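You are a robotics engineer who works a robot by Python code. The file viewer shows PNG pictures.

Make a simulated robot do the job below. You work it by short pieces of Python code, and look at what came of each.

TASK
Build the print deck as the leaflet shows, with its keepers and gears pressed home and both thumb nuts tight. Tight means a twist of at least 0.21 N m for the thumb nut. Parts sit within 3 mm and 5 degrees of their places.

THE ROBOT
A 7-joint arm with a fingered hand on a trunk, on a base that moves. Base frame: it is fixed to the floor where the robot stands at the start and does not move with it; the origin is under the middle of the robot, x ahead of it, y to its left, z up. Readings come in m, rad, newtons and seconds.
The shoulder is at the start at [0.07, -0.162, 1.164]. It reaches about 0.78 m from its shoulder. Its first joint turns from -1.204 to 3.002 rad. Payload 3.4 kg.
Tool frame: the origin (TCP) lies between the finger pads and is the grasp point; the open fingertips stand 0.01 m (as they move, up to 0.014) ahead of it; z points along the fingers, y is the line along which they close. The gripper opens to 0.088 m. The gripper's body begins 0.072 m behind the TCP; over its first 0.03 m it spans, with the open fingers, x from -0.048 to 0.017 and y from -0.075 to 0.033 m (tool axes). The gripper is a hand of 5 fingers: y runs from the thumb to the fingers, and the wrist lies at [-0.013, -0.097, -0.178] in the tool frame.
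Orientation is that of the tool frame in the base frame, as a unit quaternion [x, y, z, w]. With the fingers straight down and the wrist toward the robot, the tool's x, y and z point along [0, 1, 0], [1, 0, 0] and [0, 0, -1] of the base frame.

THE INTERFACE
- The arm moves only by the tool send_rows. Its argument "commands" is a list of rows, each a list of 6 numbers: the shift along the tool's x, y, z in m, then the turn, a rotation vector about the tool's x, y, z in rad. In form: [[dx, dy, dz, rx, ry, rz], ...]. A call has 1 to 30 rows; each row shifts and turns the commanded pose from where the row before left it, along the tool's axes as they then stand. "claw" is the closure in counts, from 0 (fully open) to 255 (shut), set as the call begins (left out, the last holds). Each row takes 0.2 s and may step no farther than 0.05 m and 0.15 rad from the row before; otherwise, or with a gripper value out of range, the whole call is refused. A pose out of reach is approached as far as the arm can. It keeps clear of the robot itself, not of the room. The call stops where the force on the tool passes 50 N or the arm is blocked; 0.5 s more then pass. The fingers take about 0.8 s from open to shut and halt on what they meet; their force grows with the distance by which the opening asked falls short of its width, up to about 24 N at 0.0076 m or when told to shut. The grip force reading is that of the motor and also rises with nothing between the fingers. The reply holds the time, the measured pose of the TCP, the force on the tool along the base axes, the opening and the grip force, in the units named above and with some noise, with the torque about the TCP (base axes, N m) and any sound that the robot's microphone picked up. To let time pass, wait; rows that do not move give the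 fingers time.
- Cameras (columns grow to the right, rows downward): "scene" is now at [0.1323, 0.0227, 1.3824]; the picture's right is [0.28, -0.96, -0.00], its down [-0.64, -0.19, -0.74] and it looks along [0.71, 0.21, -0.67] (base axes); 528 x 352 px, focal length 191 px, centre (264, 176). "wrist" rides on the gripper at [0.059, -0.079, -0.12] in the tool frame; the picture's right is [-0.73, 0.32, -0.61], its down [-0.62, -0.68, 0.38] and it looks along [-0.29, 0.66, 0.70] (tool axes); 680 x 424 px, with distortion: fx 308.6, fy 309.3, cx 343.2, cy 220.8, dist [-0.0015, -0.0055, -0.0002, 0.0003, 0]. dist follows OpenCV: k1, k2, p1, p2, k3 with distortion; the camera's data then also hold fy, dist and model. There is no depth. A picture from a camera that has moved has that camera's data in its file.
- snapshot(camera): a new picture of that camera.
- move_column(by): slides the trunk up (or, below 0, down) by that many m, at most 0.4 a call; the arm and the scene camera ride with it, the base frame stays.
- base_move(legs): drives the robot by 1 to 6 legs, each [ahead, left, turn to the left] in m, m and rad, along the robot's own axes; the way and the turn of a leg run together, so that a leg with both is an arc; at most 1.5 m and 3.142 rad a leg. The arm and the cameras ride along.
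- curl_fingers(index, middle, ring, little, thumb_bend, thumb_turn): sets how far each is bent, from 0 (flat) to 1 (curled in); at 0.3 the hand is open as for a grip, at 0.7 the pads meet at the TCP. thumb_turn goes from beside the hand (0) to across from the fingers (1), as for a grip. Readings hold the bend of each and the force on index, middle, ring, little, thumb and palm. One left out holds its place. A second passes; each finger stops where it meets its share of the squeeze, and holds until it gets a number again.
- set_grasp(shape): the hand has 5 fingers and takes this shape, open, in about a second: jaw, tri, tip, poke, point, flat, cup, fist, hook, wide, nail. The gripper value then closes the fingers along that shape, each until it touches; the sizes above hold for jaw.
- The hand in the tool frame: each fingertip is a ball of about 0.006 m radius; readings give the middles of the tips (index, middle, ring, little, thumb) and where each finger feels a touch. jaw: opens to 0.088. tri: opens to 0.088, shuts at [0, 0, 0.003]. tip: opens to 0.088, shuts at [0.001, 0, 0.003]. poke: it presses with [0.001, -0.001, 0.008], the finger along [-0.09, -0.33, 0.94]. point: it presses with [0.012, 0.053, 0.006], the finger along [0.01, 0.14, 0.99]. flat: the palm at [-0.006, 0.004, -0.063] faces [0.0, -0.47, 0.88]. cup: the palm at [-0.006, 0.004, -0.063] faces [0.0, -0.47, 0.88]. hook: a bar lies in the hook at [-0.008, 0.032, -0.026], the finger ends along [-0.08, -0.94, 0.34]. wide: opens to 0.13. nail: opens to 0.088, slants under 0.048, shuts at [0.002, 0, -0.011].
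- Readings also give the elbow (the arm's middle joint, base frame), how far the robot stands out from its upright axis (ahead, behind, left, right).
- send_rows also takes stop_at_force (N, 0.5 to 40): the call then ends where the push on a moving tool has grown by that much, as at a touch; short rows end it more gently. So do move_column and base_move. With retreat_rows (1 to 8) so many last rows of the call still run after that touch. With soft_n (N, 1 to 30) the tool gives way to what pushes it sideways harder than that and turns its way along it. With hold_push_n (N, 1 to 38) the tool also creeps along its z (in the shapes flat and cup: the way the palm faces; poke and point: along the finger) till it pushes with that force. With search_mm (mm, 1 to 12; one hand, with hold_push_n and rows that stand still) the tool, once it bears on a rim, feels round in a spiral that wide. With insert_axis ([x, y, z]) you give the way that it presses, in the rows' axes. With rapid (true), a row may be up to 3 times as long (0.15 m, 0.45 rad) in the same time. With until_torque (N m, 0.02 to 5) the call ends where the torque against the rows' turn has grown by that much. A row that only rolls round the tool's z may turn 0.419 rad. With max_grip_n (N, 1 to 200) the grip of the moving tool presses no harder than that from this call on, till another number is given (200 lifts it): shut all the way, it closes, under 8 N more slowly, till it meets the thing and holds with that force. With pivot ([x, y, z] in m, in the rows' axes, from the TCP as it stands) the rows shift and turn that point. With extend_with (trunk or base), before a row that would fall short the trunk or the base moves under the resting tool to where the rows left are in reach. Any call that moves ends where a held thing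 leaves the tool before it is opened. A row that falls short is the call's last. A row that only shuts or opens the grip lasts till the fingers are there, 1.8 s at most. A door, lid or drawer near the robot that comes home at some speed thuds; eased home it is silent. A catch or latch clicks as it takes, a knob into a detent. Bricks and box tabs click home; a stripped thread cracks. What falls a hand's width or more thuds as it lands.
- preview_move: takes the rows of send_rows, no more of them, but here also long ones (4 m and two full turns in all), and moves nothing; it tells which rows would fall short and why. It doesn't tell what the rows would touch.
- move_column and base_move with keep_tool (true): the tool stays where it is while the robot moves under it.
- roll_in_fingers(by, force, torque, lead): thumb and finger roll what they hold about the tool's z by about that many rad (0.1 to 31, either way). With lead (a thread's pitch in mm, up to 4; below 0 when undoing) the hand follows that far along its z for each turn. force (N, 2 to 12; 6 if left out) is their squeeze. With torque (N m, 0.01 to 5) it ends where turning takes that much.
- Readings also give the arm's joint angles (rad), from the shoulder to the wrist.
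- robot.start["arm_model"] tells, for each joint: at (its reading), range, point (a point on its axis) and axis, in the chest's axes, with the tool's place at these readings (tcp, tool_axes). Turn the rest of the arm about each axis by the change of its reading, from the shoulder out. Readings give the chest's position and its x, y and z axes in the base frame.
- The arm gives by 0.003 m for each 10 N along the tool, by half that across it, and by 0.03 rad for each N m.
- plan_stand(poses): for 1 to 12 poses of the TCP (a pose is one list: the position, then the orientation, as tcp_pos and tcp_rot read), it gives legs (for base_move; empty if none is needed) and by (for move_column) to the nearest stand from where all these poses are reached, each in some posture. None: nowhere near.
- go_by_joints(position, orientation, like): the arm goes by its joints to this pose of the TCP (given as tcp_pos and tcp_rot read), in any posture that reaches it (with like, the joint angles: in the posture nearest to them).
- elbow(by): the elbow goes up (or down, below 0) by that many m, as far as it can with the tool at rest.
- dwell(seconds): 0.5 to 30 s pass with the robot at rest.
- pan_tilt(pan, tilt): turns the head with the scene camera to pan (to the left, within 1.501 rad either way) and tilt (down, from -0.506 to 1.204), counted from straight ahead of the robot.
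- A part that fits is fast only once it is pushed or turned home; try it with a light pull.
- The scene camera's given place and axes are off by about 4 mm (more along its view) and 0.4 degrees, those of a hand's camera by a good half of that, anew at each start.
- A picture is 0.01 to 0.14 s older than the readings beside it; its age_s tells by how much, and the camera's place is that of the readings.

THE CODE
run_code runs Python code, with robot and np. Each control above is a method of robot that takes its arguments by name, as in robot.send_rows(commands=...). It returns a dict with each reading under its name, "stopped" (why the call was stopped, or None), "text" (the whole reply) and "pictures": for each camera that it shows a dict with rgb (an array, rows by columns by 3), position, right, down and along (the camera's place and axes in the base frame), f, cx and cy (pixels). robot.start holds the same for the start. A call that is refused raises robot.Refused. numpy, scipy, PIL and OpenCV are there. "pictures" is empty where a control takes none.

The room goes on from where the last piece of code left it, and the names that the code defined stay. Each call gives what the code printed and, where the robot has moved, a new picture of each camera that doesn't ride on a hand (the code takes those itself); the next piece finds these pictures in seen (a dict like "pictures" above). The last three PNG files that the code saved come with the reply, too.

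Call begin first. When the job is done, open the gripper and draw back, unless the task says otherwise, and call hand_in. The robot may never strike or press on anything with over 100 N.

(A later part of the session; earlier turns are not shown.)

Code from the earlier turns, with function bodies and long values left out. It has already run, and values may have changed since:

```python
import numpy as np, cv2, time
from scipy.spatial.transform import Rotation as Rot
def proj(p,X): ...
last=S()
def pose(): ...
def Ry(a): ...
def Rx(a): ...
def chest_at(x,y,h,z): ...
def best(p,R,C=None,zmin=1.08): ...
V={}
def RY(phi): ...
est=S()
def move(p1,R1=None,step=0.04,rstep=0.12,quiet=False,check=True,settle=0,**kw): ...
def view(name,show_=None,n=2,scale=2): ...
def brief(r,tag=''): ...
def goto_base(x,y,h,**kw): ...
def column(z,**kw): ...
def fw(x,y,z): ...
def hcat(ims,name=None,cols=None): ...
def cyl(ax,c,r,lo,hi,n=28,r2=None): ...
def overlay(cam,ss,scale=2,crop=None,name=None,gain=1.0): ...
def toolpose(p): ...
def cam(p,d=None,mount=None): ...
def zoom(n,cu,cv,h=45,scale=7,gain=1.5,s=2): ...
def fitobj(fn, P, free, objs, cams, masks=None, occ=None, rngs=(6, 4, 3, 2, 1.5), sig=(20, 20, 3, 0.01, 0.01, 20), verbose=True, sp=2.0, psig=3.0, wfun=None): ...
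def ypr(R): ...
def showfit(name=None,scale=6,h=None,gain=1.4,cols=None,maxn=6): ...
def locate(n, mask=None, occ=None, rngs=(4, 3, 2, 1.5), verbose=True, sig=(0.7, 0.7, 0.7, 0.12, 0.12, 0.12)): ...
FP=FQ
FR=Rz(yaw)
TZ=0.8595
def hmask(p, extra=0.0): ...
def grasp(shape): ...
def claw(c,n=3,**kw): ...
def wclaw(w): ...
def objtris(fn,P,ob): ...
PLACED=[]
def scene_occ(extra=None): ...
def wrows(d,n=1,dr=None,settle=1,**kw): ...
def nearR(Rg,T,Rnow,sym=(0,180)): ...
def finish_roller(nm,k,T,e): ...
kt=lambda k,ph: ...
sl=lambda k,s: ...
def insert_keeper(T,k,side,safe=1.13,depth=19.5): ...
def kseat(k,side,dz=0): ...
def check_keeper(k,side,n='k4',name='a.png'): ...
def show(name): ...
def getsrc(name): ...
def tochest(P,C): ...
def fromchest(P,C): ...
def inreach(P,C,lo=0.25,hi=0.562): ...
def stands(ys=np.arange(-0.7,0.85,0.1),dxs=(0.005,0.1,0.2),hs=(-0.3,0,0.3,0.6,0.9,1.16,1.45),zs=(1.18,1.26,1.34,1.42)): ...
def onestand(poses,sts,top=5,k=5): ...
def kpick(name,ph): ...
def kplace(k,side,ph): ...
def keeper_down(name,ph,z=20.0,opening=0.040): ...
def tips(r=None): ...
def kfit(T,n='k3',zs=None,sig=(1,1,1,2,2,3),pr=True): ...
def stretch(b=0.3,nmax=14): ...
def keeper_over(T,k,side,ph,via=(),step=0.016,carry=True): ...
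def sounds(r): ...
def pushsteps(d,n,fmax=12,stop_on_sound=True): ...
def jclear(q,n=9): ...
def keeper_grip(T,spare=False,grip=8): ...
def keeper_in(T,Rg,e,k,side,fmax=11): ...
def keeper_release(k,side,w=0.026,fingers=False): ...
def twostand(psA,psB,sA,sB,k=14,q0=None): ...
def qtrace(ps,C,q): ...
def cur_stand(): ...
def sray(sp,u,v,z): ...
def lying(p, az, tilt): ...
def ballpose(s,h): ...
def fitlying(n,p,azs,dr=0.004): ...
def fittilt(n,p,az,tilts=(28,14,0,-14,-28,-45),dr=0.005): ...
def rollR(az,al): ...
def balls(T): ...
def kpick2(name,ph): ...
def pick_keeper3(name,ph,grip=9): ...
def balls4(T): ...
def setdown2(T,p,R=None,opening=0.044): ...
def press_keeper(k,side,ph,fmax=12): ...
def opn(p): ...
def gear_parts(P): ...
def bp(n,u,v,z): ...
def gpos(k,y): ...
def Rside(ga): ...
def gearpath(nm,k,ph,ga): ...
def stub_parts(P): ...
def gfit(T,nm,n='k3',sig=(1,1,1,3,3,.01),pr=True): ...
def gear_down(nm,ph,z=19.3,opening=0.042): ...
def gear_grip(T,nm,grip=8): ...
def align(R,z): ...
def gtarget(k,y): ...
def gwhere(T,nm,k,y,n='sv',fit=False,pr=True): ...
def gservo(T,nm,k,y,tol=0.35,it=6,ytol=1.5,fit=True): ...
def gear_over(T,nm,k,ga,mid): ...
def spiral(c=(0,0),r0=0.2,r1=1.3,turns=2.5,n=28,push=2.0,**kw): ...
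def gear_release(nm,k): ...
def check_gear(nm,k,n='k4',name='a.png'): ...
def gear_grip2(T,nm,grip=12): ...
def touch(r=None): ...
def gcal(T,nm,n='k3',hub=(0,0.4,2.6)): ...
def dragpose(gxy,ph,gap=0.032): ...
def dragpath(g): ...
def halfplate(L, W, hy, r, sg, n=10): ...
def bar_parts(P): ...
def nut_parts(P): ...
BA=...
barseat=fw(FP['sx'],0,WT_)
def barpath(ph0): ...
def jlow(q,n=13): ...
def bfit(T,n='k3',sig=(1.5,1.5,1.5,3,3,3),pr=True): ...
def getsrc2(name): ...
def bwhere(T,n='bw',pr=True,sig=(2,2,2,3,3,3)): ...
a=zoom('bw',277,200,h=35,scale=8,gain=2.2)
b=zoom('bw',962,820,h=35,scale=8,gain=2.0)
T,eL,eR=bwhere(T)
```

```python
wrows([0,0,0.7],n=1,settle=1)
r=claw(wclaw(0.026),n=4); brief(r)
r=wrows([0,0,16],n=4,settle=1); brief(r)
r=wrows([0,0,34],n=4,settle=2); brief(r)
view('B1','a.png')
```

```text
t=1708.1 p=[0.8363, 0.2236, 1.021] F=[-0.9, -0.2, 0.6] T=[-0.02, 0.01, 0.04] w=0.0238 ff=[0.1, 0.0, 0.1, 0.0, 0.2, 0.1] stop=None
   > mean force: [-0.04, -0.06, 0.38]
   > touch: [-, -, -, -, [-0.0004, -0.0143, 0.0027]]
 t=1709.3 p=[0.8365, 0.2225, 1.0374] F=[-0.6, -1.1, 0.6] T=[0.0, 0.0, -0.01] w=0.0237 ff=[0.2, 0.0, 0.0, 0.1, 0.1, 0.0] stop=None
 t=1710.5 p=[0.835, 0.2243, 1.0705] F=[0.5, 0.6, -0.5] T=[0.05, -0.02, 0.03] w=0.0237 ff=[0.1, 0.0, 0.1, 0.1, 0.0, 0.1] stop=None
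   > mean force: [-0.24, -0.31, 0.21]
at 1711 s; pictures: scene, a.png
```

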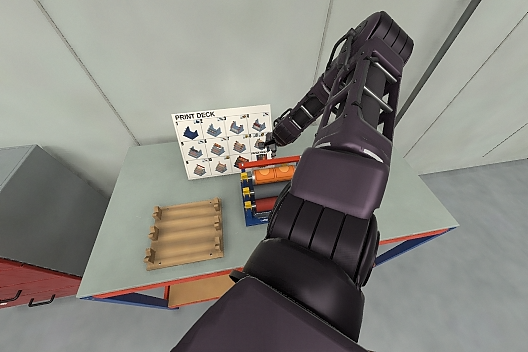

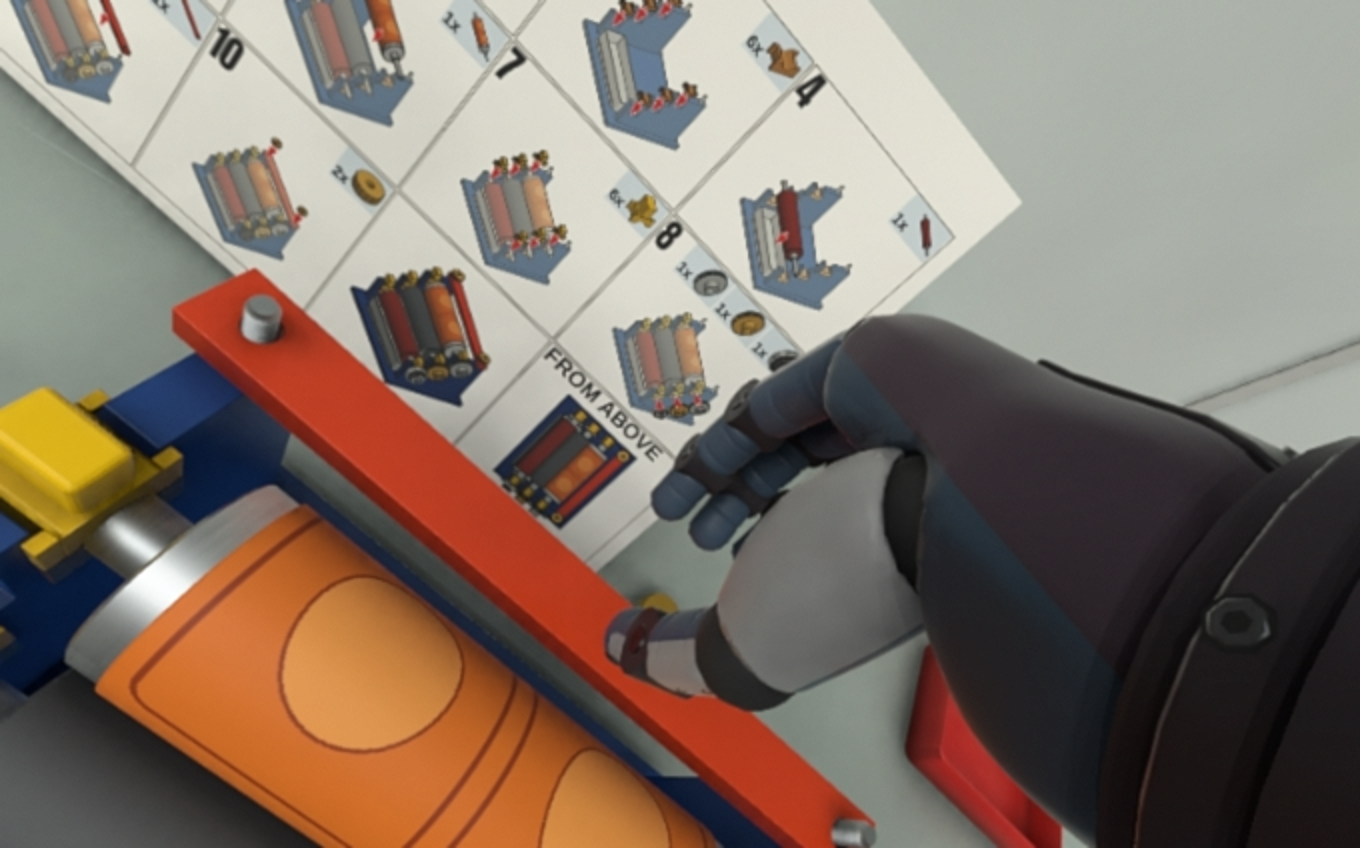

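```python
Rb=nearR(FR,T,est.R)
def barocc(): return objtris(bar_parts,BA,(barseat,Rb))
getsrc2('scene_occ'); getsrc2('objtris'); print(type(PLACED), len(PLACED)); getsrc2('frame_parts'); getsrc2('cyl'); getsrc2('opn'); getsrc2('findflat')
move([0.80,0.11,1.085],RY(20),step=0.03,settle=3); view('B2','a.png')
move([0.86,0.06,1.085],RY(0),step=0.03,settle=3); view('B3','b.png')
```

```text
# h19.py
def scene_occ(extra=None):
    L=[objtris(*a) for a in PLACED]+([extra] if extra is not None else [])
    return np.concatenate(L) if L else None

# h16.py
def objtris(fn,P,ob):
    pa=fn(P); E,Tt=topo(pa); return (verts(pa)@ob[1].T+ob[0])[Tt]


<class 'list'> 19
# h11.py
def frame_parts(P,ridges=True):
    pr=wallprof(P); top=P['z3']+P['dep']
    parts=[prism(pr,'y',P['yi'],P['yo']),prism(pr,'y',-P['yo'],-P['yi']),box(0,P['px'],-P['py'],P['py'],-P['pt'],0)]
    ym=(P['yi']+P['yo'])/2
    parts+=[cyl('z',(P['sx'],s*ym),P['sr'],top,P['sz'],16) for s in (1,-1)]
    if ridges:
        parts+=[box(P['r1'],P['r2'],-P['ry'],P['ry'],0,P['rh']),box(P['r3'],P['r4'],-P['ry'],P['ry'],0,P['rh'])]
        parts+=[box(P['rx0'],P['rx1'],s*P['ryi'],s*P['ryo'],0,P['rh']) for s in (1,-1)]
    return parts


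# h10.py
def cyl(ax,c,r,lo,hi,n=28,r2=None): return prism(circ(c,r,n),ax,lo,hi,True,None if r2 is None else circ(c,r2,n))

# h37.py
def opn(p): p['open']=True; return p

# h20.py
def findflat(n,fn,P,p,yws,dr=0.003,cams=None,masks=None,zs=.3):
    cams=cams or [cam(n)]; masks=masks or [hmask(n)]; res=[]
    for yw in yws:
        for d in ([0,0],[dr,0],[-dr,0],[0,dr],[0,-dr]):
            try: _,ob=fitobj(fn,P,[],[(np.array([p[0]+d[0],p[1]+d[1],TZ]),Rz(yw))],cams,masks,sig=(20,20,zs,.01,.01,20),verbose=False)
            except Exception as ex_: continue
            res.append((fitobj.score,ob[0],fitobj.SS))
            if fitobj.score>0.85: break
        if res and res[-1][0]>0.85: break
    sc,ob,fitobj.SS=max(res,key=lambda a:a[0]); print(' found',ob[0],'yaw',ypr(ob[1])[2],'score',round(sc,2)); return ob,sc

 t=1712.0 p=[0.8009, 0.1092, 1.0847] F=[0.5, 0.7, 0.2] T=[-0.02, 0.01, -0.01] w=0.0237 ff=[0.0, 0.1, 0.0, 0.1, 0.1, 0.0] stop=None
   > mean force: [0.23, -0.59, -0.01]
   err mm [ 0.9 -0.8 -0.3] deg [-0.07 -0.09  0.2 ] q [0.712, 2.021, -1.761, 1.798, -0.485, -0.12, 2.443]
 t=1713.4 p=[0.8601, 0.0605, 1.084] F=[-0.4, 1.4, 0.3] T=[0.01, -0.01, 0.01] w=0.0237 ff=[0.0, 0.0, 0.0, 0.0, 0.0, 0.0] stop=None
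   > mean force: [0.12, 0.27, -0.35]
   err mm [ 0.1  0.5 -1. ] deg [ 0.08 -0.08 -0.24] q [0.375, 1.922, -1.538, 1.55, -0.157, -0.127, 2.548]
at 1713 s; pictures: scene, a.png, b.png
```

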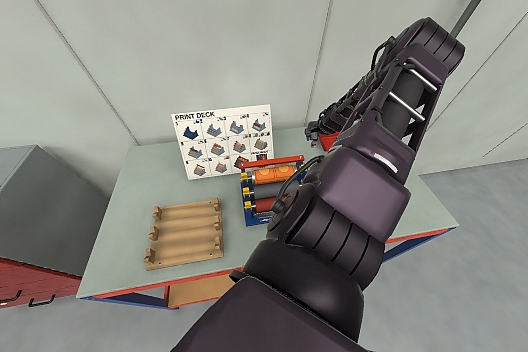

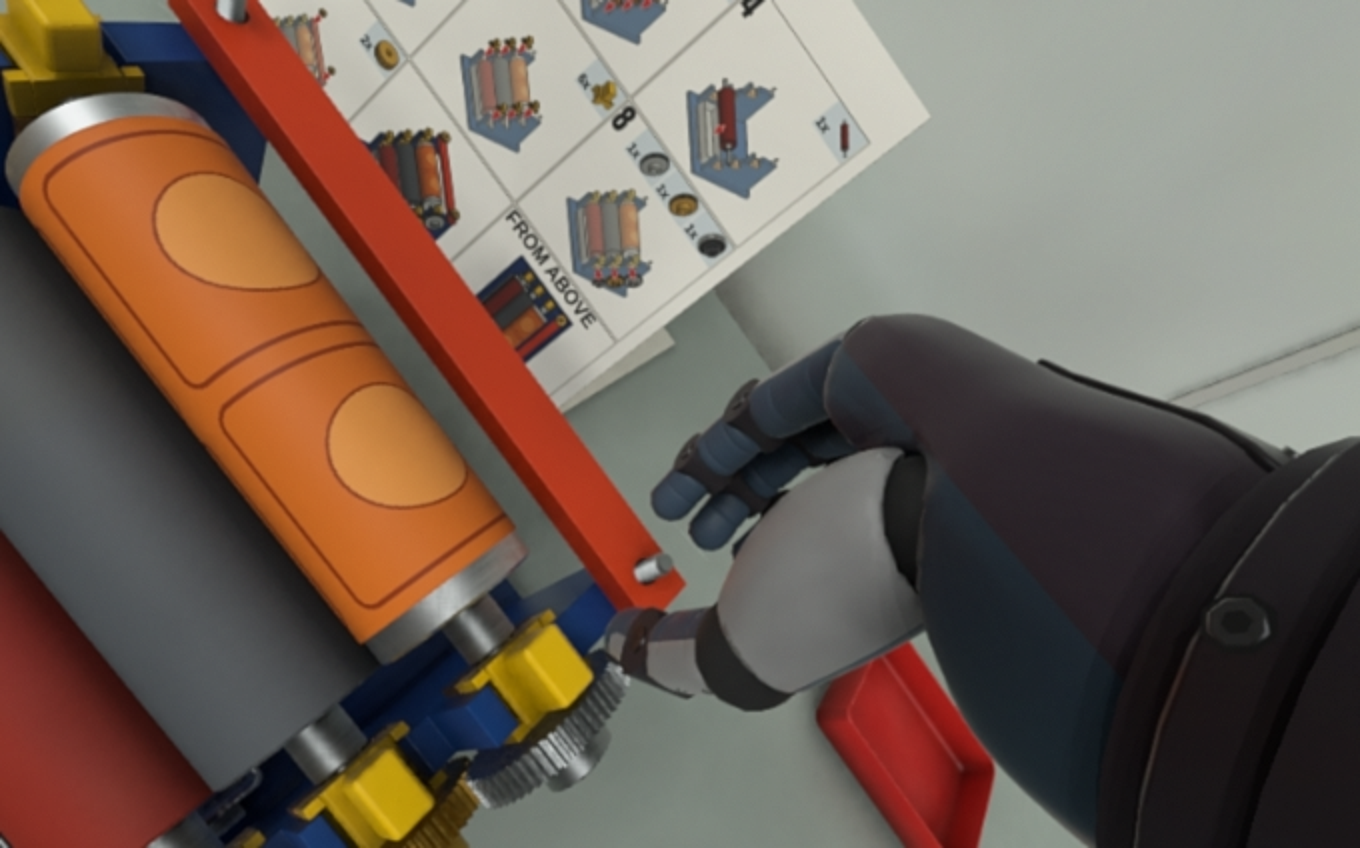

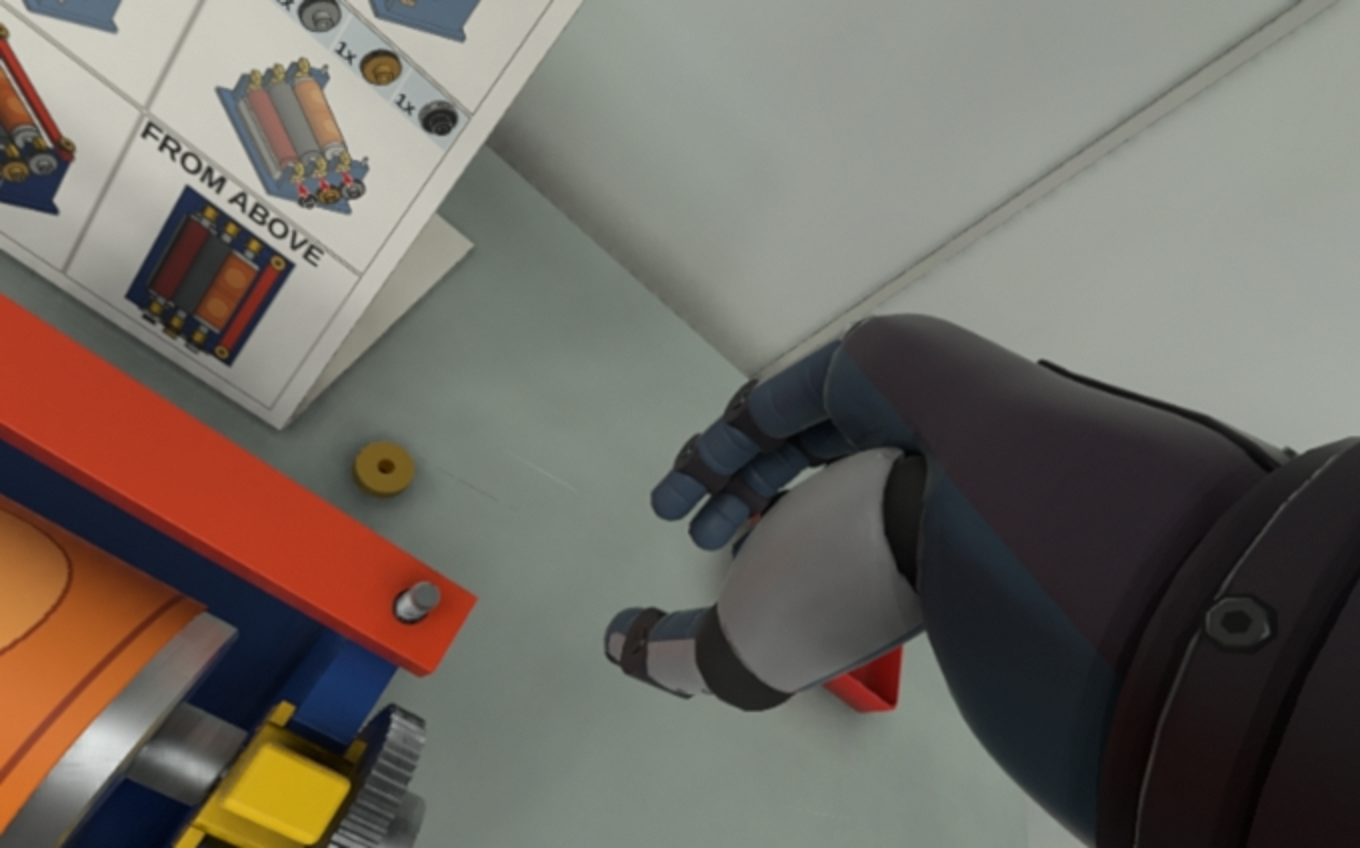

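```python
cs=[];ms=[]
for n in ('B1','B2','B3'):
    m=hmask(n,0.001); cs.append(locate(n,m,occ=scene_occ(barocc()),sig=(1,1,1,.15,.15,.15))); ms.append(m)
Q,ob=fitobj(bar_parts,BA,[],[(barseat,Rb)],cs,ms,occ=scene_occ(),sig=(2,2,2,1,2,1),rngs=(4,3,2,1.5))
print('bar in frame',(FR.T@(ob[0][0]-barseat)*1000).round(2),np.degrees(Rot.from_matrix(FR.T@ob[0][1]@Rb.T@FR).as_rotvec()).round(2))
barpose=ob[0]
a=zoom('B1',262,318,h=22,scale=12,gain=1.4); b=zoom('B2',655,568,h=22,scale=12,gain=1.4); c_=zoom('B3',418,600,h=22,scale=12,gain=1.4); d_=zoom('B3',384,468,h=22,scale=12,gain=1.8)
hcat([a,b,c_,d_],'a.png',2)
print(bp('B3',384,468,TZ+0.008))
```

```text
locate B1 [-0.05  0.01 -0.04  0.04  0.1  -0.09] n 190 med 0.2
 locate B2 [-0.19  0.04  0.04  0.01  0.07 -0.04] n 205 med 0.35
 locate B3 [ 0.22  0.62 -0.1   0.03 -0.02 -0.05] n 134 med 0.47
 fit score 0.82 [(280, 0.24), (269, 0.11), (187, 0.53)] {}
bar in frame [ 0.61 -0.05  0.05] [ 0.25 -0.84 -0.31]
[0.9402 0.1347 0.8675]
at 1713 s; pictures: a.png
```

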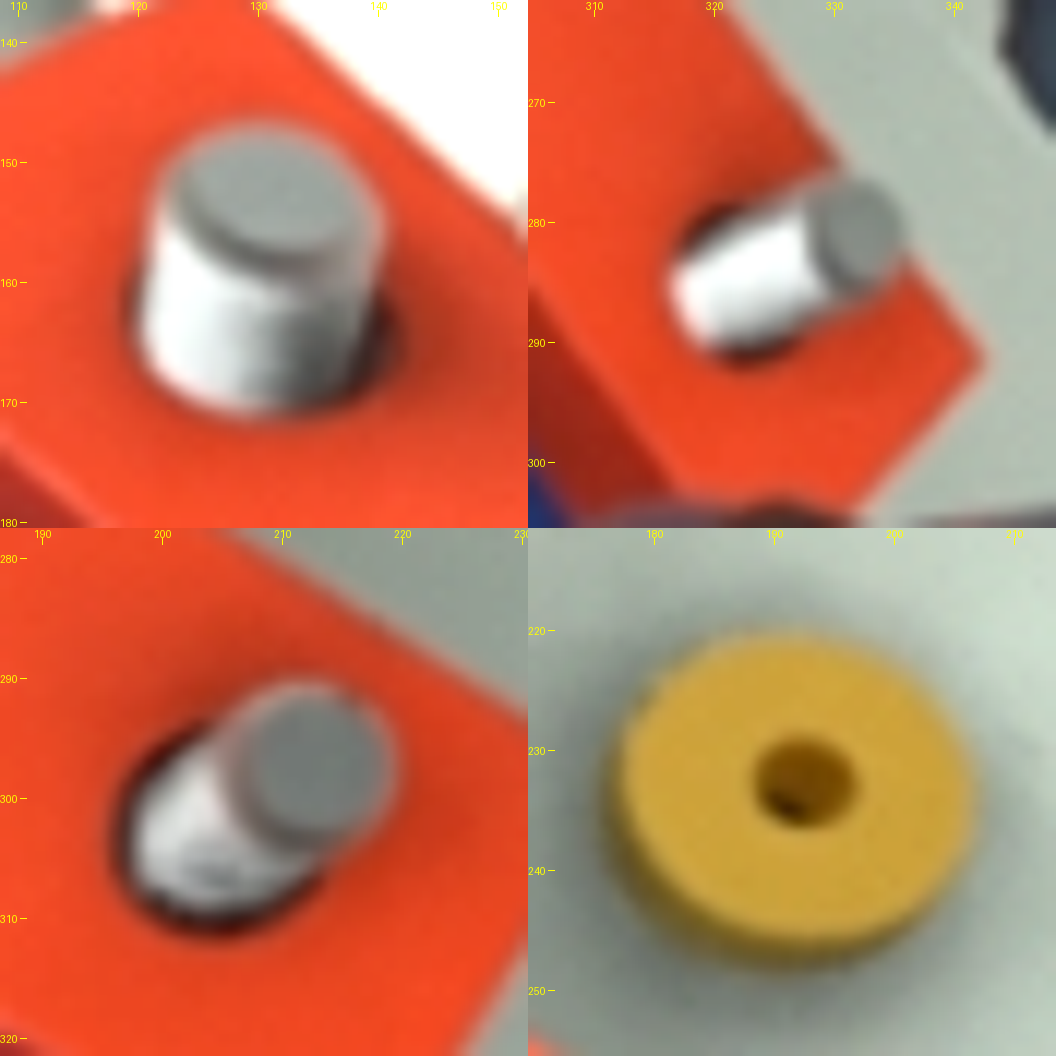

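```python
PLACED.append((bar_parts,BA,barpose))
NU=dict(R=15.,t=9.,rb=4.)
nB=np.array([0.9402,0.1347,TZ])
names=['B3','S1','S4']
cs=[cam(n) for n in names]; ms=[hmask(n) for n in names]
for n in names: print(n,proj(cam(n),nB))
Q,ob=fitobj(nut_parts,NU,['R','t','rb'],[(nB,np.eye(3))]*3,cs,ms,sig=(5,5,.3,.01,.01,.01),pair=True,rngs=(6,4,3,2,1.5,1.5),sp=1.5)
print([o[0] for o in ob],fitobj.sd[:3]); showfit('a.png',scale=12)
```

```text
B3 [190.232  236.6017]
S1 [30.783  32.1473]
S4 [132.1646 101.6374]
 fit score 0.56 [(225, 0.09), (260, 1.06), (212, 1.06)] {'R': 14.57, 't': 9.58, 'rb': 4.21}
[array([0.9406, 0.1351, 0.8595]), array([0.9401, 0.1347, 0.8595]), array([0.9372, 0.136 , 0.8595])] [0.0985 0.2055 0.1812]
at 1713 s; pictures: a.png
```

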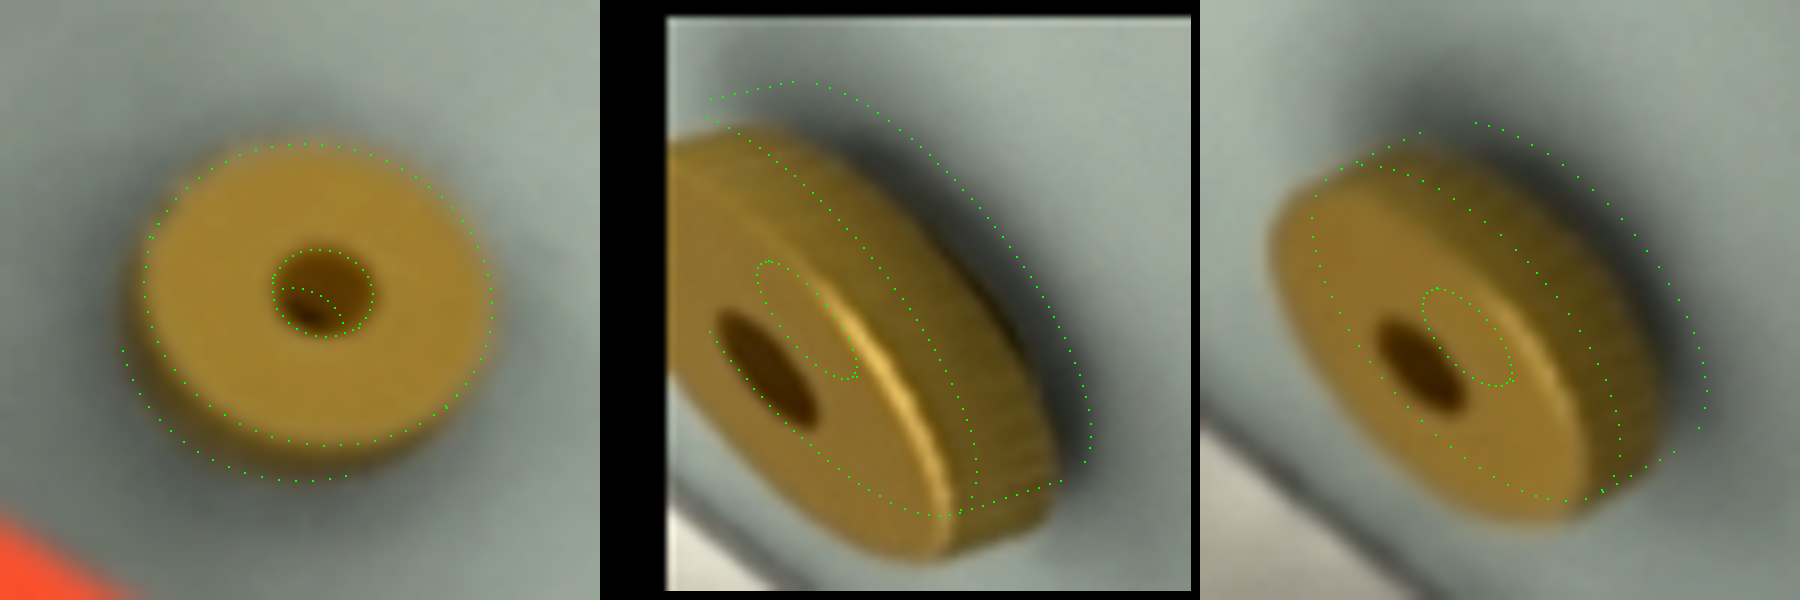

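```python
import cv2
def holec(n,u,v,h=10):
    im=V[n]['rgb'].astype(float).sum(2); u=int(u);v=int(v); sub=im[max(0,v-h):v+h,max(0,u-h):u+h]; th=(sub.min()+np.median(sub))/2+10
    ys,xs=np.nonzero(sub<th); return xs.mean()+max(0,u-h),ys.mean()+max(0,v-h)
a=zoom('S1',50,80,h=45,scale=6,gain=1.8); b=zoom('S4',250,210,h=45,scale=6,gain=1.8); hcat([a,b],'a.png',2)
```

```text
at 1713 s; pictures: a.png
```

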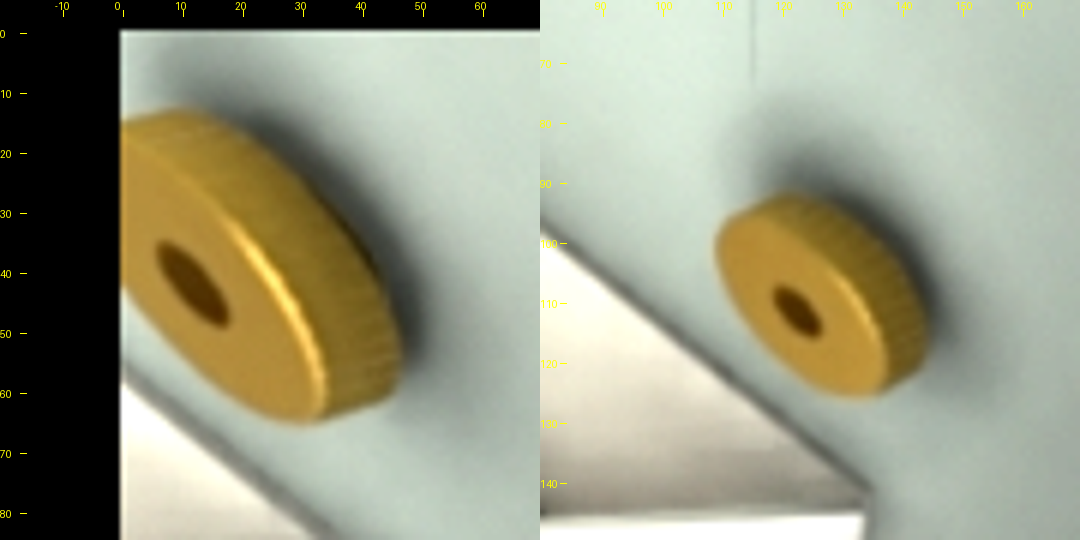

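```python
for z in (0.008,0.010,0.012,0.014,0.016):
    print(z,bp('B3',2*192.2,2*232.3,TZ+z),bp('S1',2*11.2,2*41.5,TZ+z),bp('S4',2*122,2*111,TZ+z))
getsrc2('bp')
o=[bp('B3',2*192.2,2*232.3,TZ+.012),bp('S1',2*11.2,2*41.5,TZ+.012),bp('S4',2*122,2*111,TZ+.012)]
Q,ob=fitobj(nut_parts,dict(R=14.6,t=9.,rb=4.),['R','t','rb'],[(a-[0,0,0.009],np.eye(3)) for a in o],cs,ms,sig=(5,5,3,.01,.01,.01),pair=True,rngs=(3,2,1.5,1.5),sp=1.5)
print([o[0] for o in ob],fitobj.sd[:3]); showfit('a.png',scale=12)
```

```text
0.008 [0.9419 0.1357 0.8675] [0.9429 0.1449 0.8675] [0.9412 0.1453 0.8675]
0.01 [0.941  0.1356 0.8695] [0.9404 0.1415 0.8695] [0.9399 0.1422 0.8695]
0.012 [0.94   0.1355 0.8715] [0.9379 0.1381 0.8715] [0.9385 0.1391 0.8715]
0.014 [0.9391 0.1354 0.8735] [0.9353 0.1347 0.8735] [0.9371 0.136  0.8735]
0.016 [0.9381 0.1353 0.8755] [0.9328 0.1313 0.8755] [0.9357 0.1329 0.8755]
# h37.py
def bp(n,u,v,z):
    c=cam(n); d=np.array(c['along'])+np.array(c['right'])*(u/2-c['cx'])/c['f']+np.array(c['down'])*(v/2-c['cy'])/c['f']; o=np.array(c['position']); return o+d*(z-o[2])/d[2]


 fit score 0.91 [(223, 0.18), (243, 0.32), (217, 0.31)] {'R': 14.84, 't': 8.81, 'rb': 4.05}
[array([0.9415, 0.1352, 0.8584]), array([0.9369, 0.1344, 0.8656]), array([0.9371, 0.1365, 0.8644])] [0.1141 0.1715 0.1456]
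at 1713 s; pictures: a.png
```

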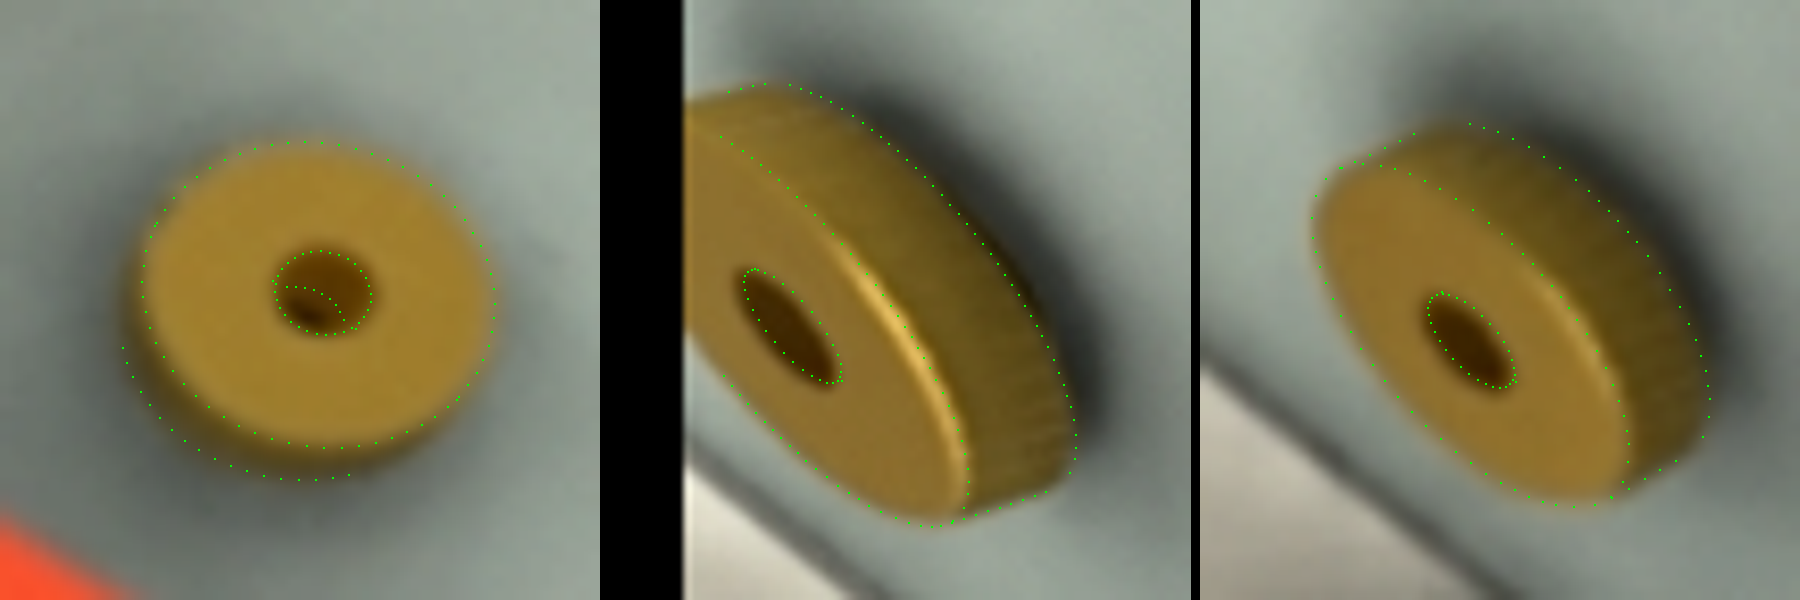

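```python
import time
sR=fw(FP['sx'],-120,FP['sz']); sL=fw(FP['sx'],120,FP['sz']); print(sR,sL)
nB=np.array([0.938,0.1355,TZ])
t0=time.time()
psD=[(np.array([0.938,0.06,0.95]),RY(92)),(nB+[0,0,0.022],RY(92)),(np.array([0.925,0.02,TZ+0.022]),RY(92)),(np.array([0.925,0.02,TZ+0.008]),RY(85)),(np.array([0.925,0.02,1.07]),RY(70))]
psS=[(sR+[0,0,0.04],RY(55)),(sR+[0,0,0.01],RY(55)),(sR+[0,0,0.0],RY(0)),(sR+[0,0,0.0],RY(-45))]
sts=stands(ys=np.arange(-0.4,0.45,0.1),dxs=(0.005,),hs=(0,0.3,0.6,0.9,1.16,1.45),zs=(1.18,1.26,1.34,1.42))
for a in onestand(psD,sts,top=8): print('D',a)
print(time.time()-t0)
for a in onestand(psS,sts,top=8): print('S',a)
print(time.time()-t0)
```

```text
[0.8389 0.0988 1.0334] [0.8317 0.3387 1.0334]
0.01097869873046875
S (0.59, (0.215, 0.3, 0.9, 1.34), [0.87, 1.95, -1.66, 1.33, -0.23, 0.66, 1.67])
S (0.42, (0.219, 0.1, 1.16, 1.34), [0.77, 2.05, -1.59, 1.71, -0.51, 0.25, 2.21])
S (0.36, (0.215, 0.3, 1.16, 1.34), [0.99, 2.13, -2.09, 1.2, 0.17, 0.79, 1.35])
S (0.35, (0.217, 0.2, 1.16, 1.34), [0.85, 2.13, -1.83, 1.53, 0.04, 0.47, 1.56])
S (0.33, (0.212, 0.4, 0.9, 1.34), [1.15, 1.88, -2.0, 0.85, -0.12, 1.03, 1.46])
S (0.27, (0.212, 0.4, 0.6, 1.42), [0.03, 1.25, -0.06, 0.76, 2.03, -1.11, -1.37])
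S (0.27, (0.212, 0.4, 0.6, 1.34), [-0.66, 1.47, 0.43, 0.97, -0.88, 1.06, 1.88])
S (0.25, (0.215, 0.3, 0.6, 1.26), [-0.55, 2.31, -0.71, 1.41, -2.42, -0.8, -1.91])
3.009751558303833
at 1713 s; pictures: none, as the robot has not moved
```

```python
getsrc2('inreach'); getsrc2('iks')
for n in ('S1','S4'): P,R=toolpose(V[n]); print(n,P,ypr(R),{k:V[n][k] for k in V[n] if k in('base','q')})
sts=stands(ys=np.arange(-0.4,0.45,0.1),dxs=(0.003,),hs=(0.3,0.6,0.9,1.16,1.45),zs=(1.10,1.18,1.26,1.34))
for ph in (60,70,80,90,100):
  for tl in (0,10,20,30):
    R=Ry(-tl)@RY(ph); P=(nB+[0,0,0.022],R); res=[]
    for s in sts:
        Cc=chest_at(*s)
        if inreach(P,Cc): res.append((round(float(best(*P,Cc,zmin=1.0)[1]),2),s))
    res.sort(reverse=True); print(ph,tl,(R@np.array([-13,-97,-178])).round(0),len(res),res[:2])
```

```text
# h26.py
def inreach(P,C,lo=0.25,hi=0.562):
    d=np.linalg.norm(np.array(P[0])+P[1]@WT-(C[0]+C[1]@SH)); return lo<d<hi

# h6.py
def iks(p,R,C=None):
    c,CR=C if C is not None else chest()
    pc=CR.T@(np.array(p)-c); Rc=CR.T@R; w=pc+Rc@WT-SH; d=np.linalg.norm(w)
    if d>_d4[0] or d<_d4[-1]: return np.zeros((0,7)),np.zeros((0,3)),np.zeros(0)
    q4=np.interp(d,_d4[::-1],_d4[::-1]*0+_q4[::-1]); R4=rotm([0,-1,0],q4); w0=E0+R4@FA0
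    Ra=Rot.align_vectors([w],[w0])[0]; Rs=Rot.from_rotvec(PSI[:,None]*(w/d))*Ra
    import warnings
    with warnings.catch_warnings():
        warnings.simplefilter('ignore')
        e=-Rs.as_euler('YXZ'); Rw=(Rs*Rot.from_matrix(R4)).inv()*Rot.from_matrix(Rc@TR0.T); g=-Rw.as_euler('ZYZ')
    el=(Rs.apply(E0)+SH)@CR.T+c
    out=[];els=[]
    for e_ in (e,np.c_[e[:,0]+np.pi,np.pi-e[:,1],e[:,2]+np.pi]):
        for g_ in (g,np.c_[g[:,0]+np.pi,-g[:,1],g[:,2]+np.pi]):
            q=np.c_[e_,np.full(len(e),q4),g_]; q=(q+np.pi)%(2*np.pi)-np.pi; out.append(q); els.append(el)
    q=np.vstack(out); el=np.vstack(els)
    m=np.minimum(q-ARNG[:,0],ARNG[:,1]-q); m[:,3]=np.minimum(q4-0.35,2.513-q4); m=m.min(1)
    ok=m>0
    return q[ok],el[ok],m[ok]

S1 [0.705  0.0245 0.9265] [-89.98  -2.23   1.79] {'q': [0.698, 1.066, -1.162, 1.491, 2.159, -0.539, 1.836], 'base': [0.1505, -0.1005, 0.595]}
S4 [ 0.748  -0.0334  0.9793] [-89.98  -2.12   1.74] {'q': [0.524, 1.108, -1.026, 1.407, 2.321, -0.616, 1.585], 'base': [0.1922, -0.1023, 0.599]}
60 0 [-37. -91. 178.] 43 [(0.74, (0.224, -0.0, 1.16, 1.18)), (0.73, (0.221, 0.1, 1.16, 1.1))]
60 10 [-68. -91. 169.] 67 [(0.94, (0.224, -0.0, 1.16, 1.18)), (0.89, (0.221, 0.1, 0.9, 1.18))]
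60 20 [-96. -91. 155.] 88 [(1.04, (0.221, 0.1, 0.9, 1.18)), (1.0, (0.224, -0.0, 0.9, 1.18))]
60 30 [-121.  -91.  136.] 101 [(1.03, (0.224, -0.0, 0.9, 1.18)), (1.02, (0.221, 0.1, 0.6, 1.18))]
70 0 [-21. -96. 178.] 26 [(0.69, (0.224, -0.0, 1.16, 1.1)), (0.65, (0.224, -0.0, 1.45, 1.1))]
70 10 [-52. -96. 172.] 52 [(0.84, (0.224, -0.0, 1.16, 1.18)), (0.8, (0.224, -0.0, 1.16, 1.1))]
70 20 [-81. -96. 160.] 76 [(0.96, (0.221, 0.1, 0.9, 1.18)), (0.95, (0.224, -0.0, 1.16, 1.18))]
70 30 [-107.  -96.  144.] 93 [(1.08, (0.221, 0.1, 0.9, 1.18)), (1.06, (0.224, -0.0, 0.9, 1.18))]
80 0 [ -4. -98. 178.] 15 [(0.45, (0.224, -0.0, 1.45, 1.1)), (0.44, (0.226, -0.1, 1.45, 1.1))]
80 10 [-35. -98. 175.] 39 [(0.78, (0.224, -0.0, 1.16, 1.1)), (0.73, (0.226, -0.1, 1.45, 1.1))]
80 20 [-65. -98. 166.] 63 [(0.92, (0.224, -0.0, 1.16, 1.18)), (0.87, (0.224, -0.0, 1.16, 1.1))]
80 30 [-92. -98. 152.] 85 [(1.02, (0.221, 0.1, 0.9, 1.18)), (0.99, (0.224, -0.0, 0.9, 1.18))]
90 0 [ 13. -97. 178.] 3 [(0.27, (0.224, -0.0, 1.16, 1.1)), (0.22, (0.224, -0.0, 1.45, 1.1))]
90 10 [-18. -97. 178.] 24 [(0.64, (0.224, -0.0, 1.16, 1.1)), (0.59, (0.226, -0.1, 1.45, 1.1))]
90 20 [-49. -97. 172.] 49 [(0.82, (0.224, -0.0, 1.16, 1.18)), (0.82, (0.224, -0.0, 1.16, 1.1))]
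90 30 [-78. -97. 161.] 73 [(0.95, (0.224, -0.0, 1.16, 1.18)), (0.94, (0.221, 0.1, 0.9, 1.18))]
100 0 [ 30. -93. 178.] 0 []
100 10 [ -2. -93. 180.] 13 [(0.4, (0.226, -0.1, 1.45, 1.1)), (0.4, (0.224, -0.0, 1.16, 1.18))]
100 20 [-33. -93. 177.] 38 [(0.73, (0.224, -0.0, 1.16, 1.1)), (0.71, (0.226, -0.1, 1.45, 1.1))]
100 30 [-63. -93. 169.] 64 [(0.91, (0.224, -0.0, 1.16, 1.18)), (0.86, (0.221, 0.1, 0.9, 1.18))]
at 1713 s; pictures: none, as the robot has not moved
```

```python
Rp=Ry(-15)@Rx(20)@RY(90); print(Rp@np.array([59,-79,-120]),Rp@np.array([-13,-97,-178]),Rp@np.array([-0.09,-0.33,0.94]))
tipp=np.array([0.001,-0.001,0.008])
def pk(xy,z): return np.array([xy[0],xy[1],z])-Rp@tipp
g2=np.array([0.86,-0.06])
psD=[(pk((0.90,-0.02),0.98),Rp),(pk(nB,TZ+0.05),Rp),(pk(nB,TZ+0.012),Rp),(pk((0.93,0.04),TZ+0.012),Rp),(pk(g2,TZ+0.012),Rp),(pk(g2,TZ+0.07),Rp),(np.r_[g2,TZ+0.07],RY(30)),(np.r_[g2,TZ+0.01],RY(30)),(np.r_[g2,1.08],RY(30))]
sts=stands(ys=np.arange(-0.2,0.35,0.1),dxs=(0.005,),hs=(0.6,0.9,1.16),zs=(1.18,1.26,1.34))
for a in onestand(psD,sts,top=8): print('D',a)
print(last.r['joint angles'])
```

```text
[ -79.1817 -115.2781   67.5516] [ -22.1478 -152.0298  132.885 ] [ 0.3448  0.0114 -0.9389]
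D (0.39, (0.224, -0.1, 1.16, 1.18), [1.04, 1.88, -1.53, 1.32, -0.1, 0.78, 1.23])
D (0.03, (0.222, 0.0, 1.16, 1.18), [0.28, 1.95, -1.51, 1.12, 0.72, 1.18, 0.68])
D (0.03, (0.222, 0.0, 0.9, 1.18), [2.09, 1.72, -2.2, 1.18, 2.54, -1.03, -1.68])
[0.375, 1.922, -1.538, 1.55, -0.157, -0.127, 2.548]
at 1713 s; pictures: none, as the robot has not moved
```

```python
move([0.82,0.04,1.10],RY(10),quiet=True)
goto_base(0.221,-0.10,1.16)
r=grasp('poke'); print(np.array(r['fingertips'])*1000)
p0=np.array(last.r['tcp_pos'])
move([0.84,-0.10,1.06],RY(40))
column(1.18,keep_tool=True); print(last.r['joint angles'],last.r['elbow'])
```

```text
base [0.2211, -0.1035, 1.164] [0.8659, -0.2085, 1.1018] None
[[  1.2   3.1   3.3]
 [ -8.1  -3.3 -37.8]
 [-20.8  -5.6 -43. ]
 [-32.6  -7.3 -46.9]
 [  8.7   0.8 -32.3]]
 t=1721.1 p=[0.84, -0.101, 1.0595] F=[0.4, -0.3, 0.0] T=[-0.01, 0.04, 0.0] w=0.0 ff=[0.0, 0.1, 0.0, 0.0, 0.0, 0.0] stop=None
   err mm [ 0.  -1.  -0.5] deg [-0.26 -0.01  0.1 ] q [0.634, 1.881, -1.658, 1.719, -0.379, -0.122, 2.307]
column [0.2195, -0.1073, 1.181] [0.8395, -0.1012, 1.0597] None
[0.335, 2.436, -1.203, 1.864, -0.241, 0.278, 2.45] [0.5733, -0.25, 1.3886]
at 1725 s; pictures: scene
```

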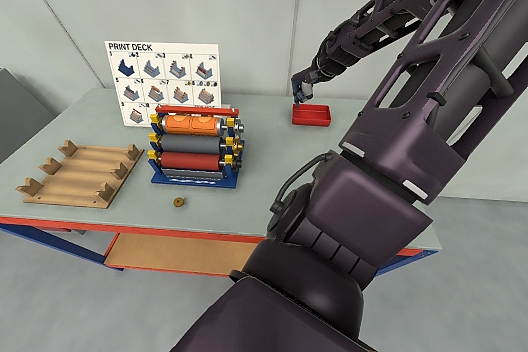

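```python
move(pk((0.88,-0.06),0.98),Rp,step=0.03,rstep=0.1)
move(pk((0.925,0.06),TZ+0.05),Rp,step=0.02,settle=3)
view('N1','a.png'); print(last.r['elbow'])
```

```text
t=1728.2 p=[0.8782, -0.0606, 0.9866] F=[-0.1, 0.1, -0.5] T=[-0.01, 0.0, 0.01] w=0.0 ff=[0.0, 0.0, 0.1, 0.0, 0.1, 0.0] stop=None
   err mm [-0.7  1.2 -1.3] deg [ 0.35 -0.13 -0.17] q [1.321, 1.997, -1.681, 1.393, -0.297, 0.824, 1.335]
 t=1731.1 p=[0.9243, 0.057, 0.9146] F=[0.4, 0.2, 0.2] T=[0.01, 0.0, -0.03] w=0.0 ff=[0.0, 0.1, 0.0, 0.1, 0.1, 0.0] stop=None
   > mean force: [0.01, -0.02, 0.02]
   err mm [ 0.4 -1.2 -2.8] deg [0.09 0.05 0.06] q [1.271, 1.552, -1.836, 1.047, -0.002, 0.712, 1.138]
[0.6869, -0.2023, 1.1605]
at 1731 s; pictures: scene, a.png
```

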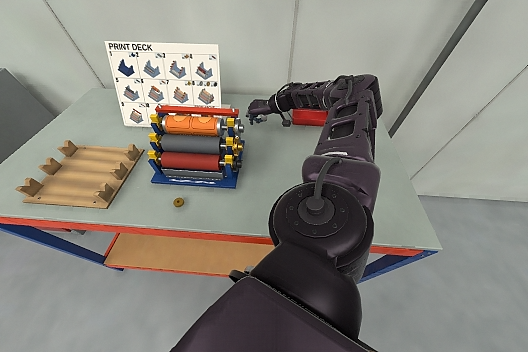

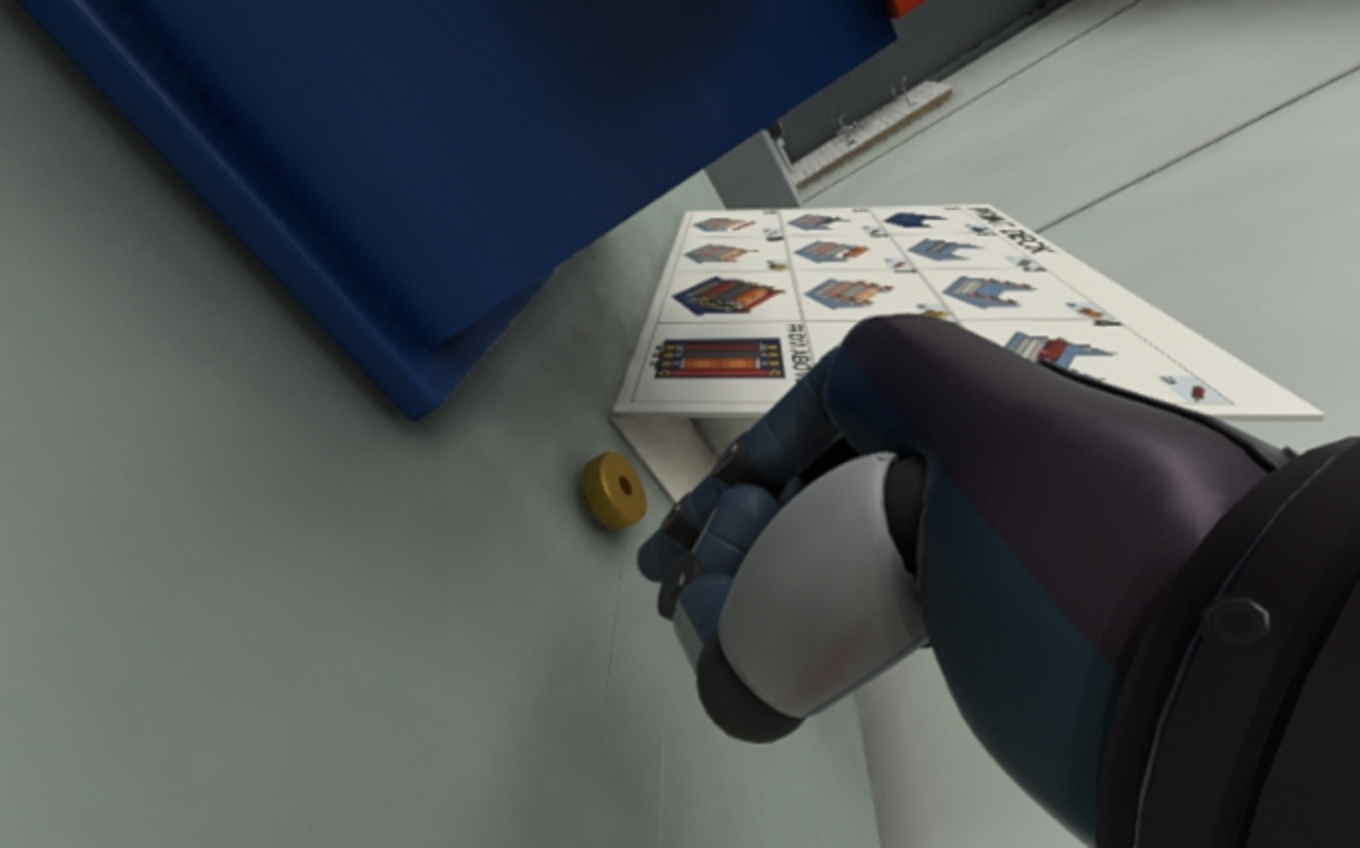

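```python
src='''
def nut_parts(P):
    c=(0,0); n=32
    return [opn(cyl('z',c,P['R'],P['h'],P['t'],n=n)),opn(cyl('z',c,P['R'],P['t'],P['t']+1e-4,n=n,r2=P['rb'])),opn(cyl('z',c,P['rb'],P['h'],P['t'],n=n))]
def nutfind(n,p,sz=.3,pr=True):
    _,ob=fitobj(nut_parts,NU,[],[(np.array(p,float),np.eye(3))],[cam(n)],[hmask(n,0.001)],sig=(8,8,sz,.01,.01,.01),rngs=(8,6,4,3,2,1.5),sp=1.5,verbose=False)
    if pr: print(' nut',ob[0][0],'score',round(fitobj.score,2))
    return ob[0][0]
'''
open('h47.py','w').write(src); exec(src)
NU=dict(R=14.6,t=13.5,h=4.7,rb=4.05)
h=bp('N1',625,485,TZ+0.0135); print(h)
nB=nutfind('N1',[h[0],h[1],TZ])
def tipw():
    p,R=pose(); return p+R@np.array(last.r['fingertips'][0])
ti=np.array(last.r['fingertips'][0])
move(nB+[0,-0.02,0.0135+0.006+0.012]-Rp@ti,Rp,step=0.012,settle=3); view('N2','a.png'); nB=nutfind('N2',nB); print(tipw()); showfit('b.png',scale=10)
```

```text
[0.9401 0.1398 0.873 ]
 nut [0.9393 0.1387 0.8597] score 0.74
 t=1732.9 p=[0.94, 0.1167, 0.8945] F=[0.4, -0.2, 0.7] T=[0.02, 0.01, 0.04] w=0.0 ff=[0.0, 0.1, 0.0, 0.1, 0.0, 0.0] stop=None
   > mean force: [-0.21, -0.08, 0.15]
   err mm [-0.9 -0.3 -0.1] deg [0.09 0.05 0.06] q [1.304, 1.321, -1.958, 0.799, 0.136, 0.744, 1.107]
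 nut [0.9383 0.136  0.8601] score 0.66
[0.9384 0.1184 0.8911]
at 1733 s; pictures: scene, a.png, b.png
```

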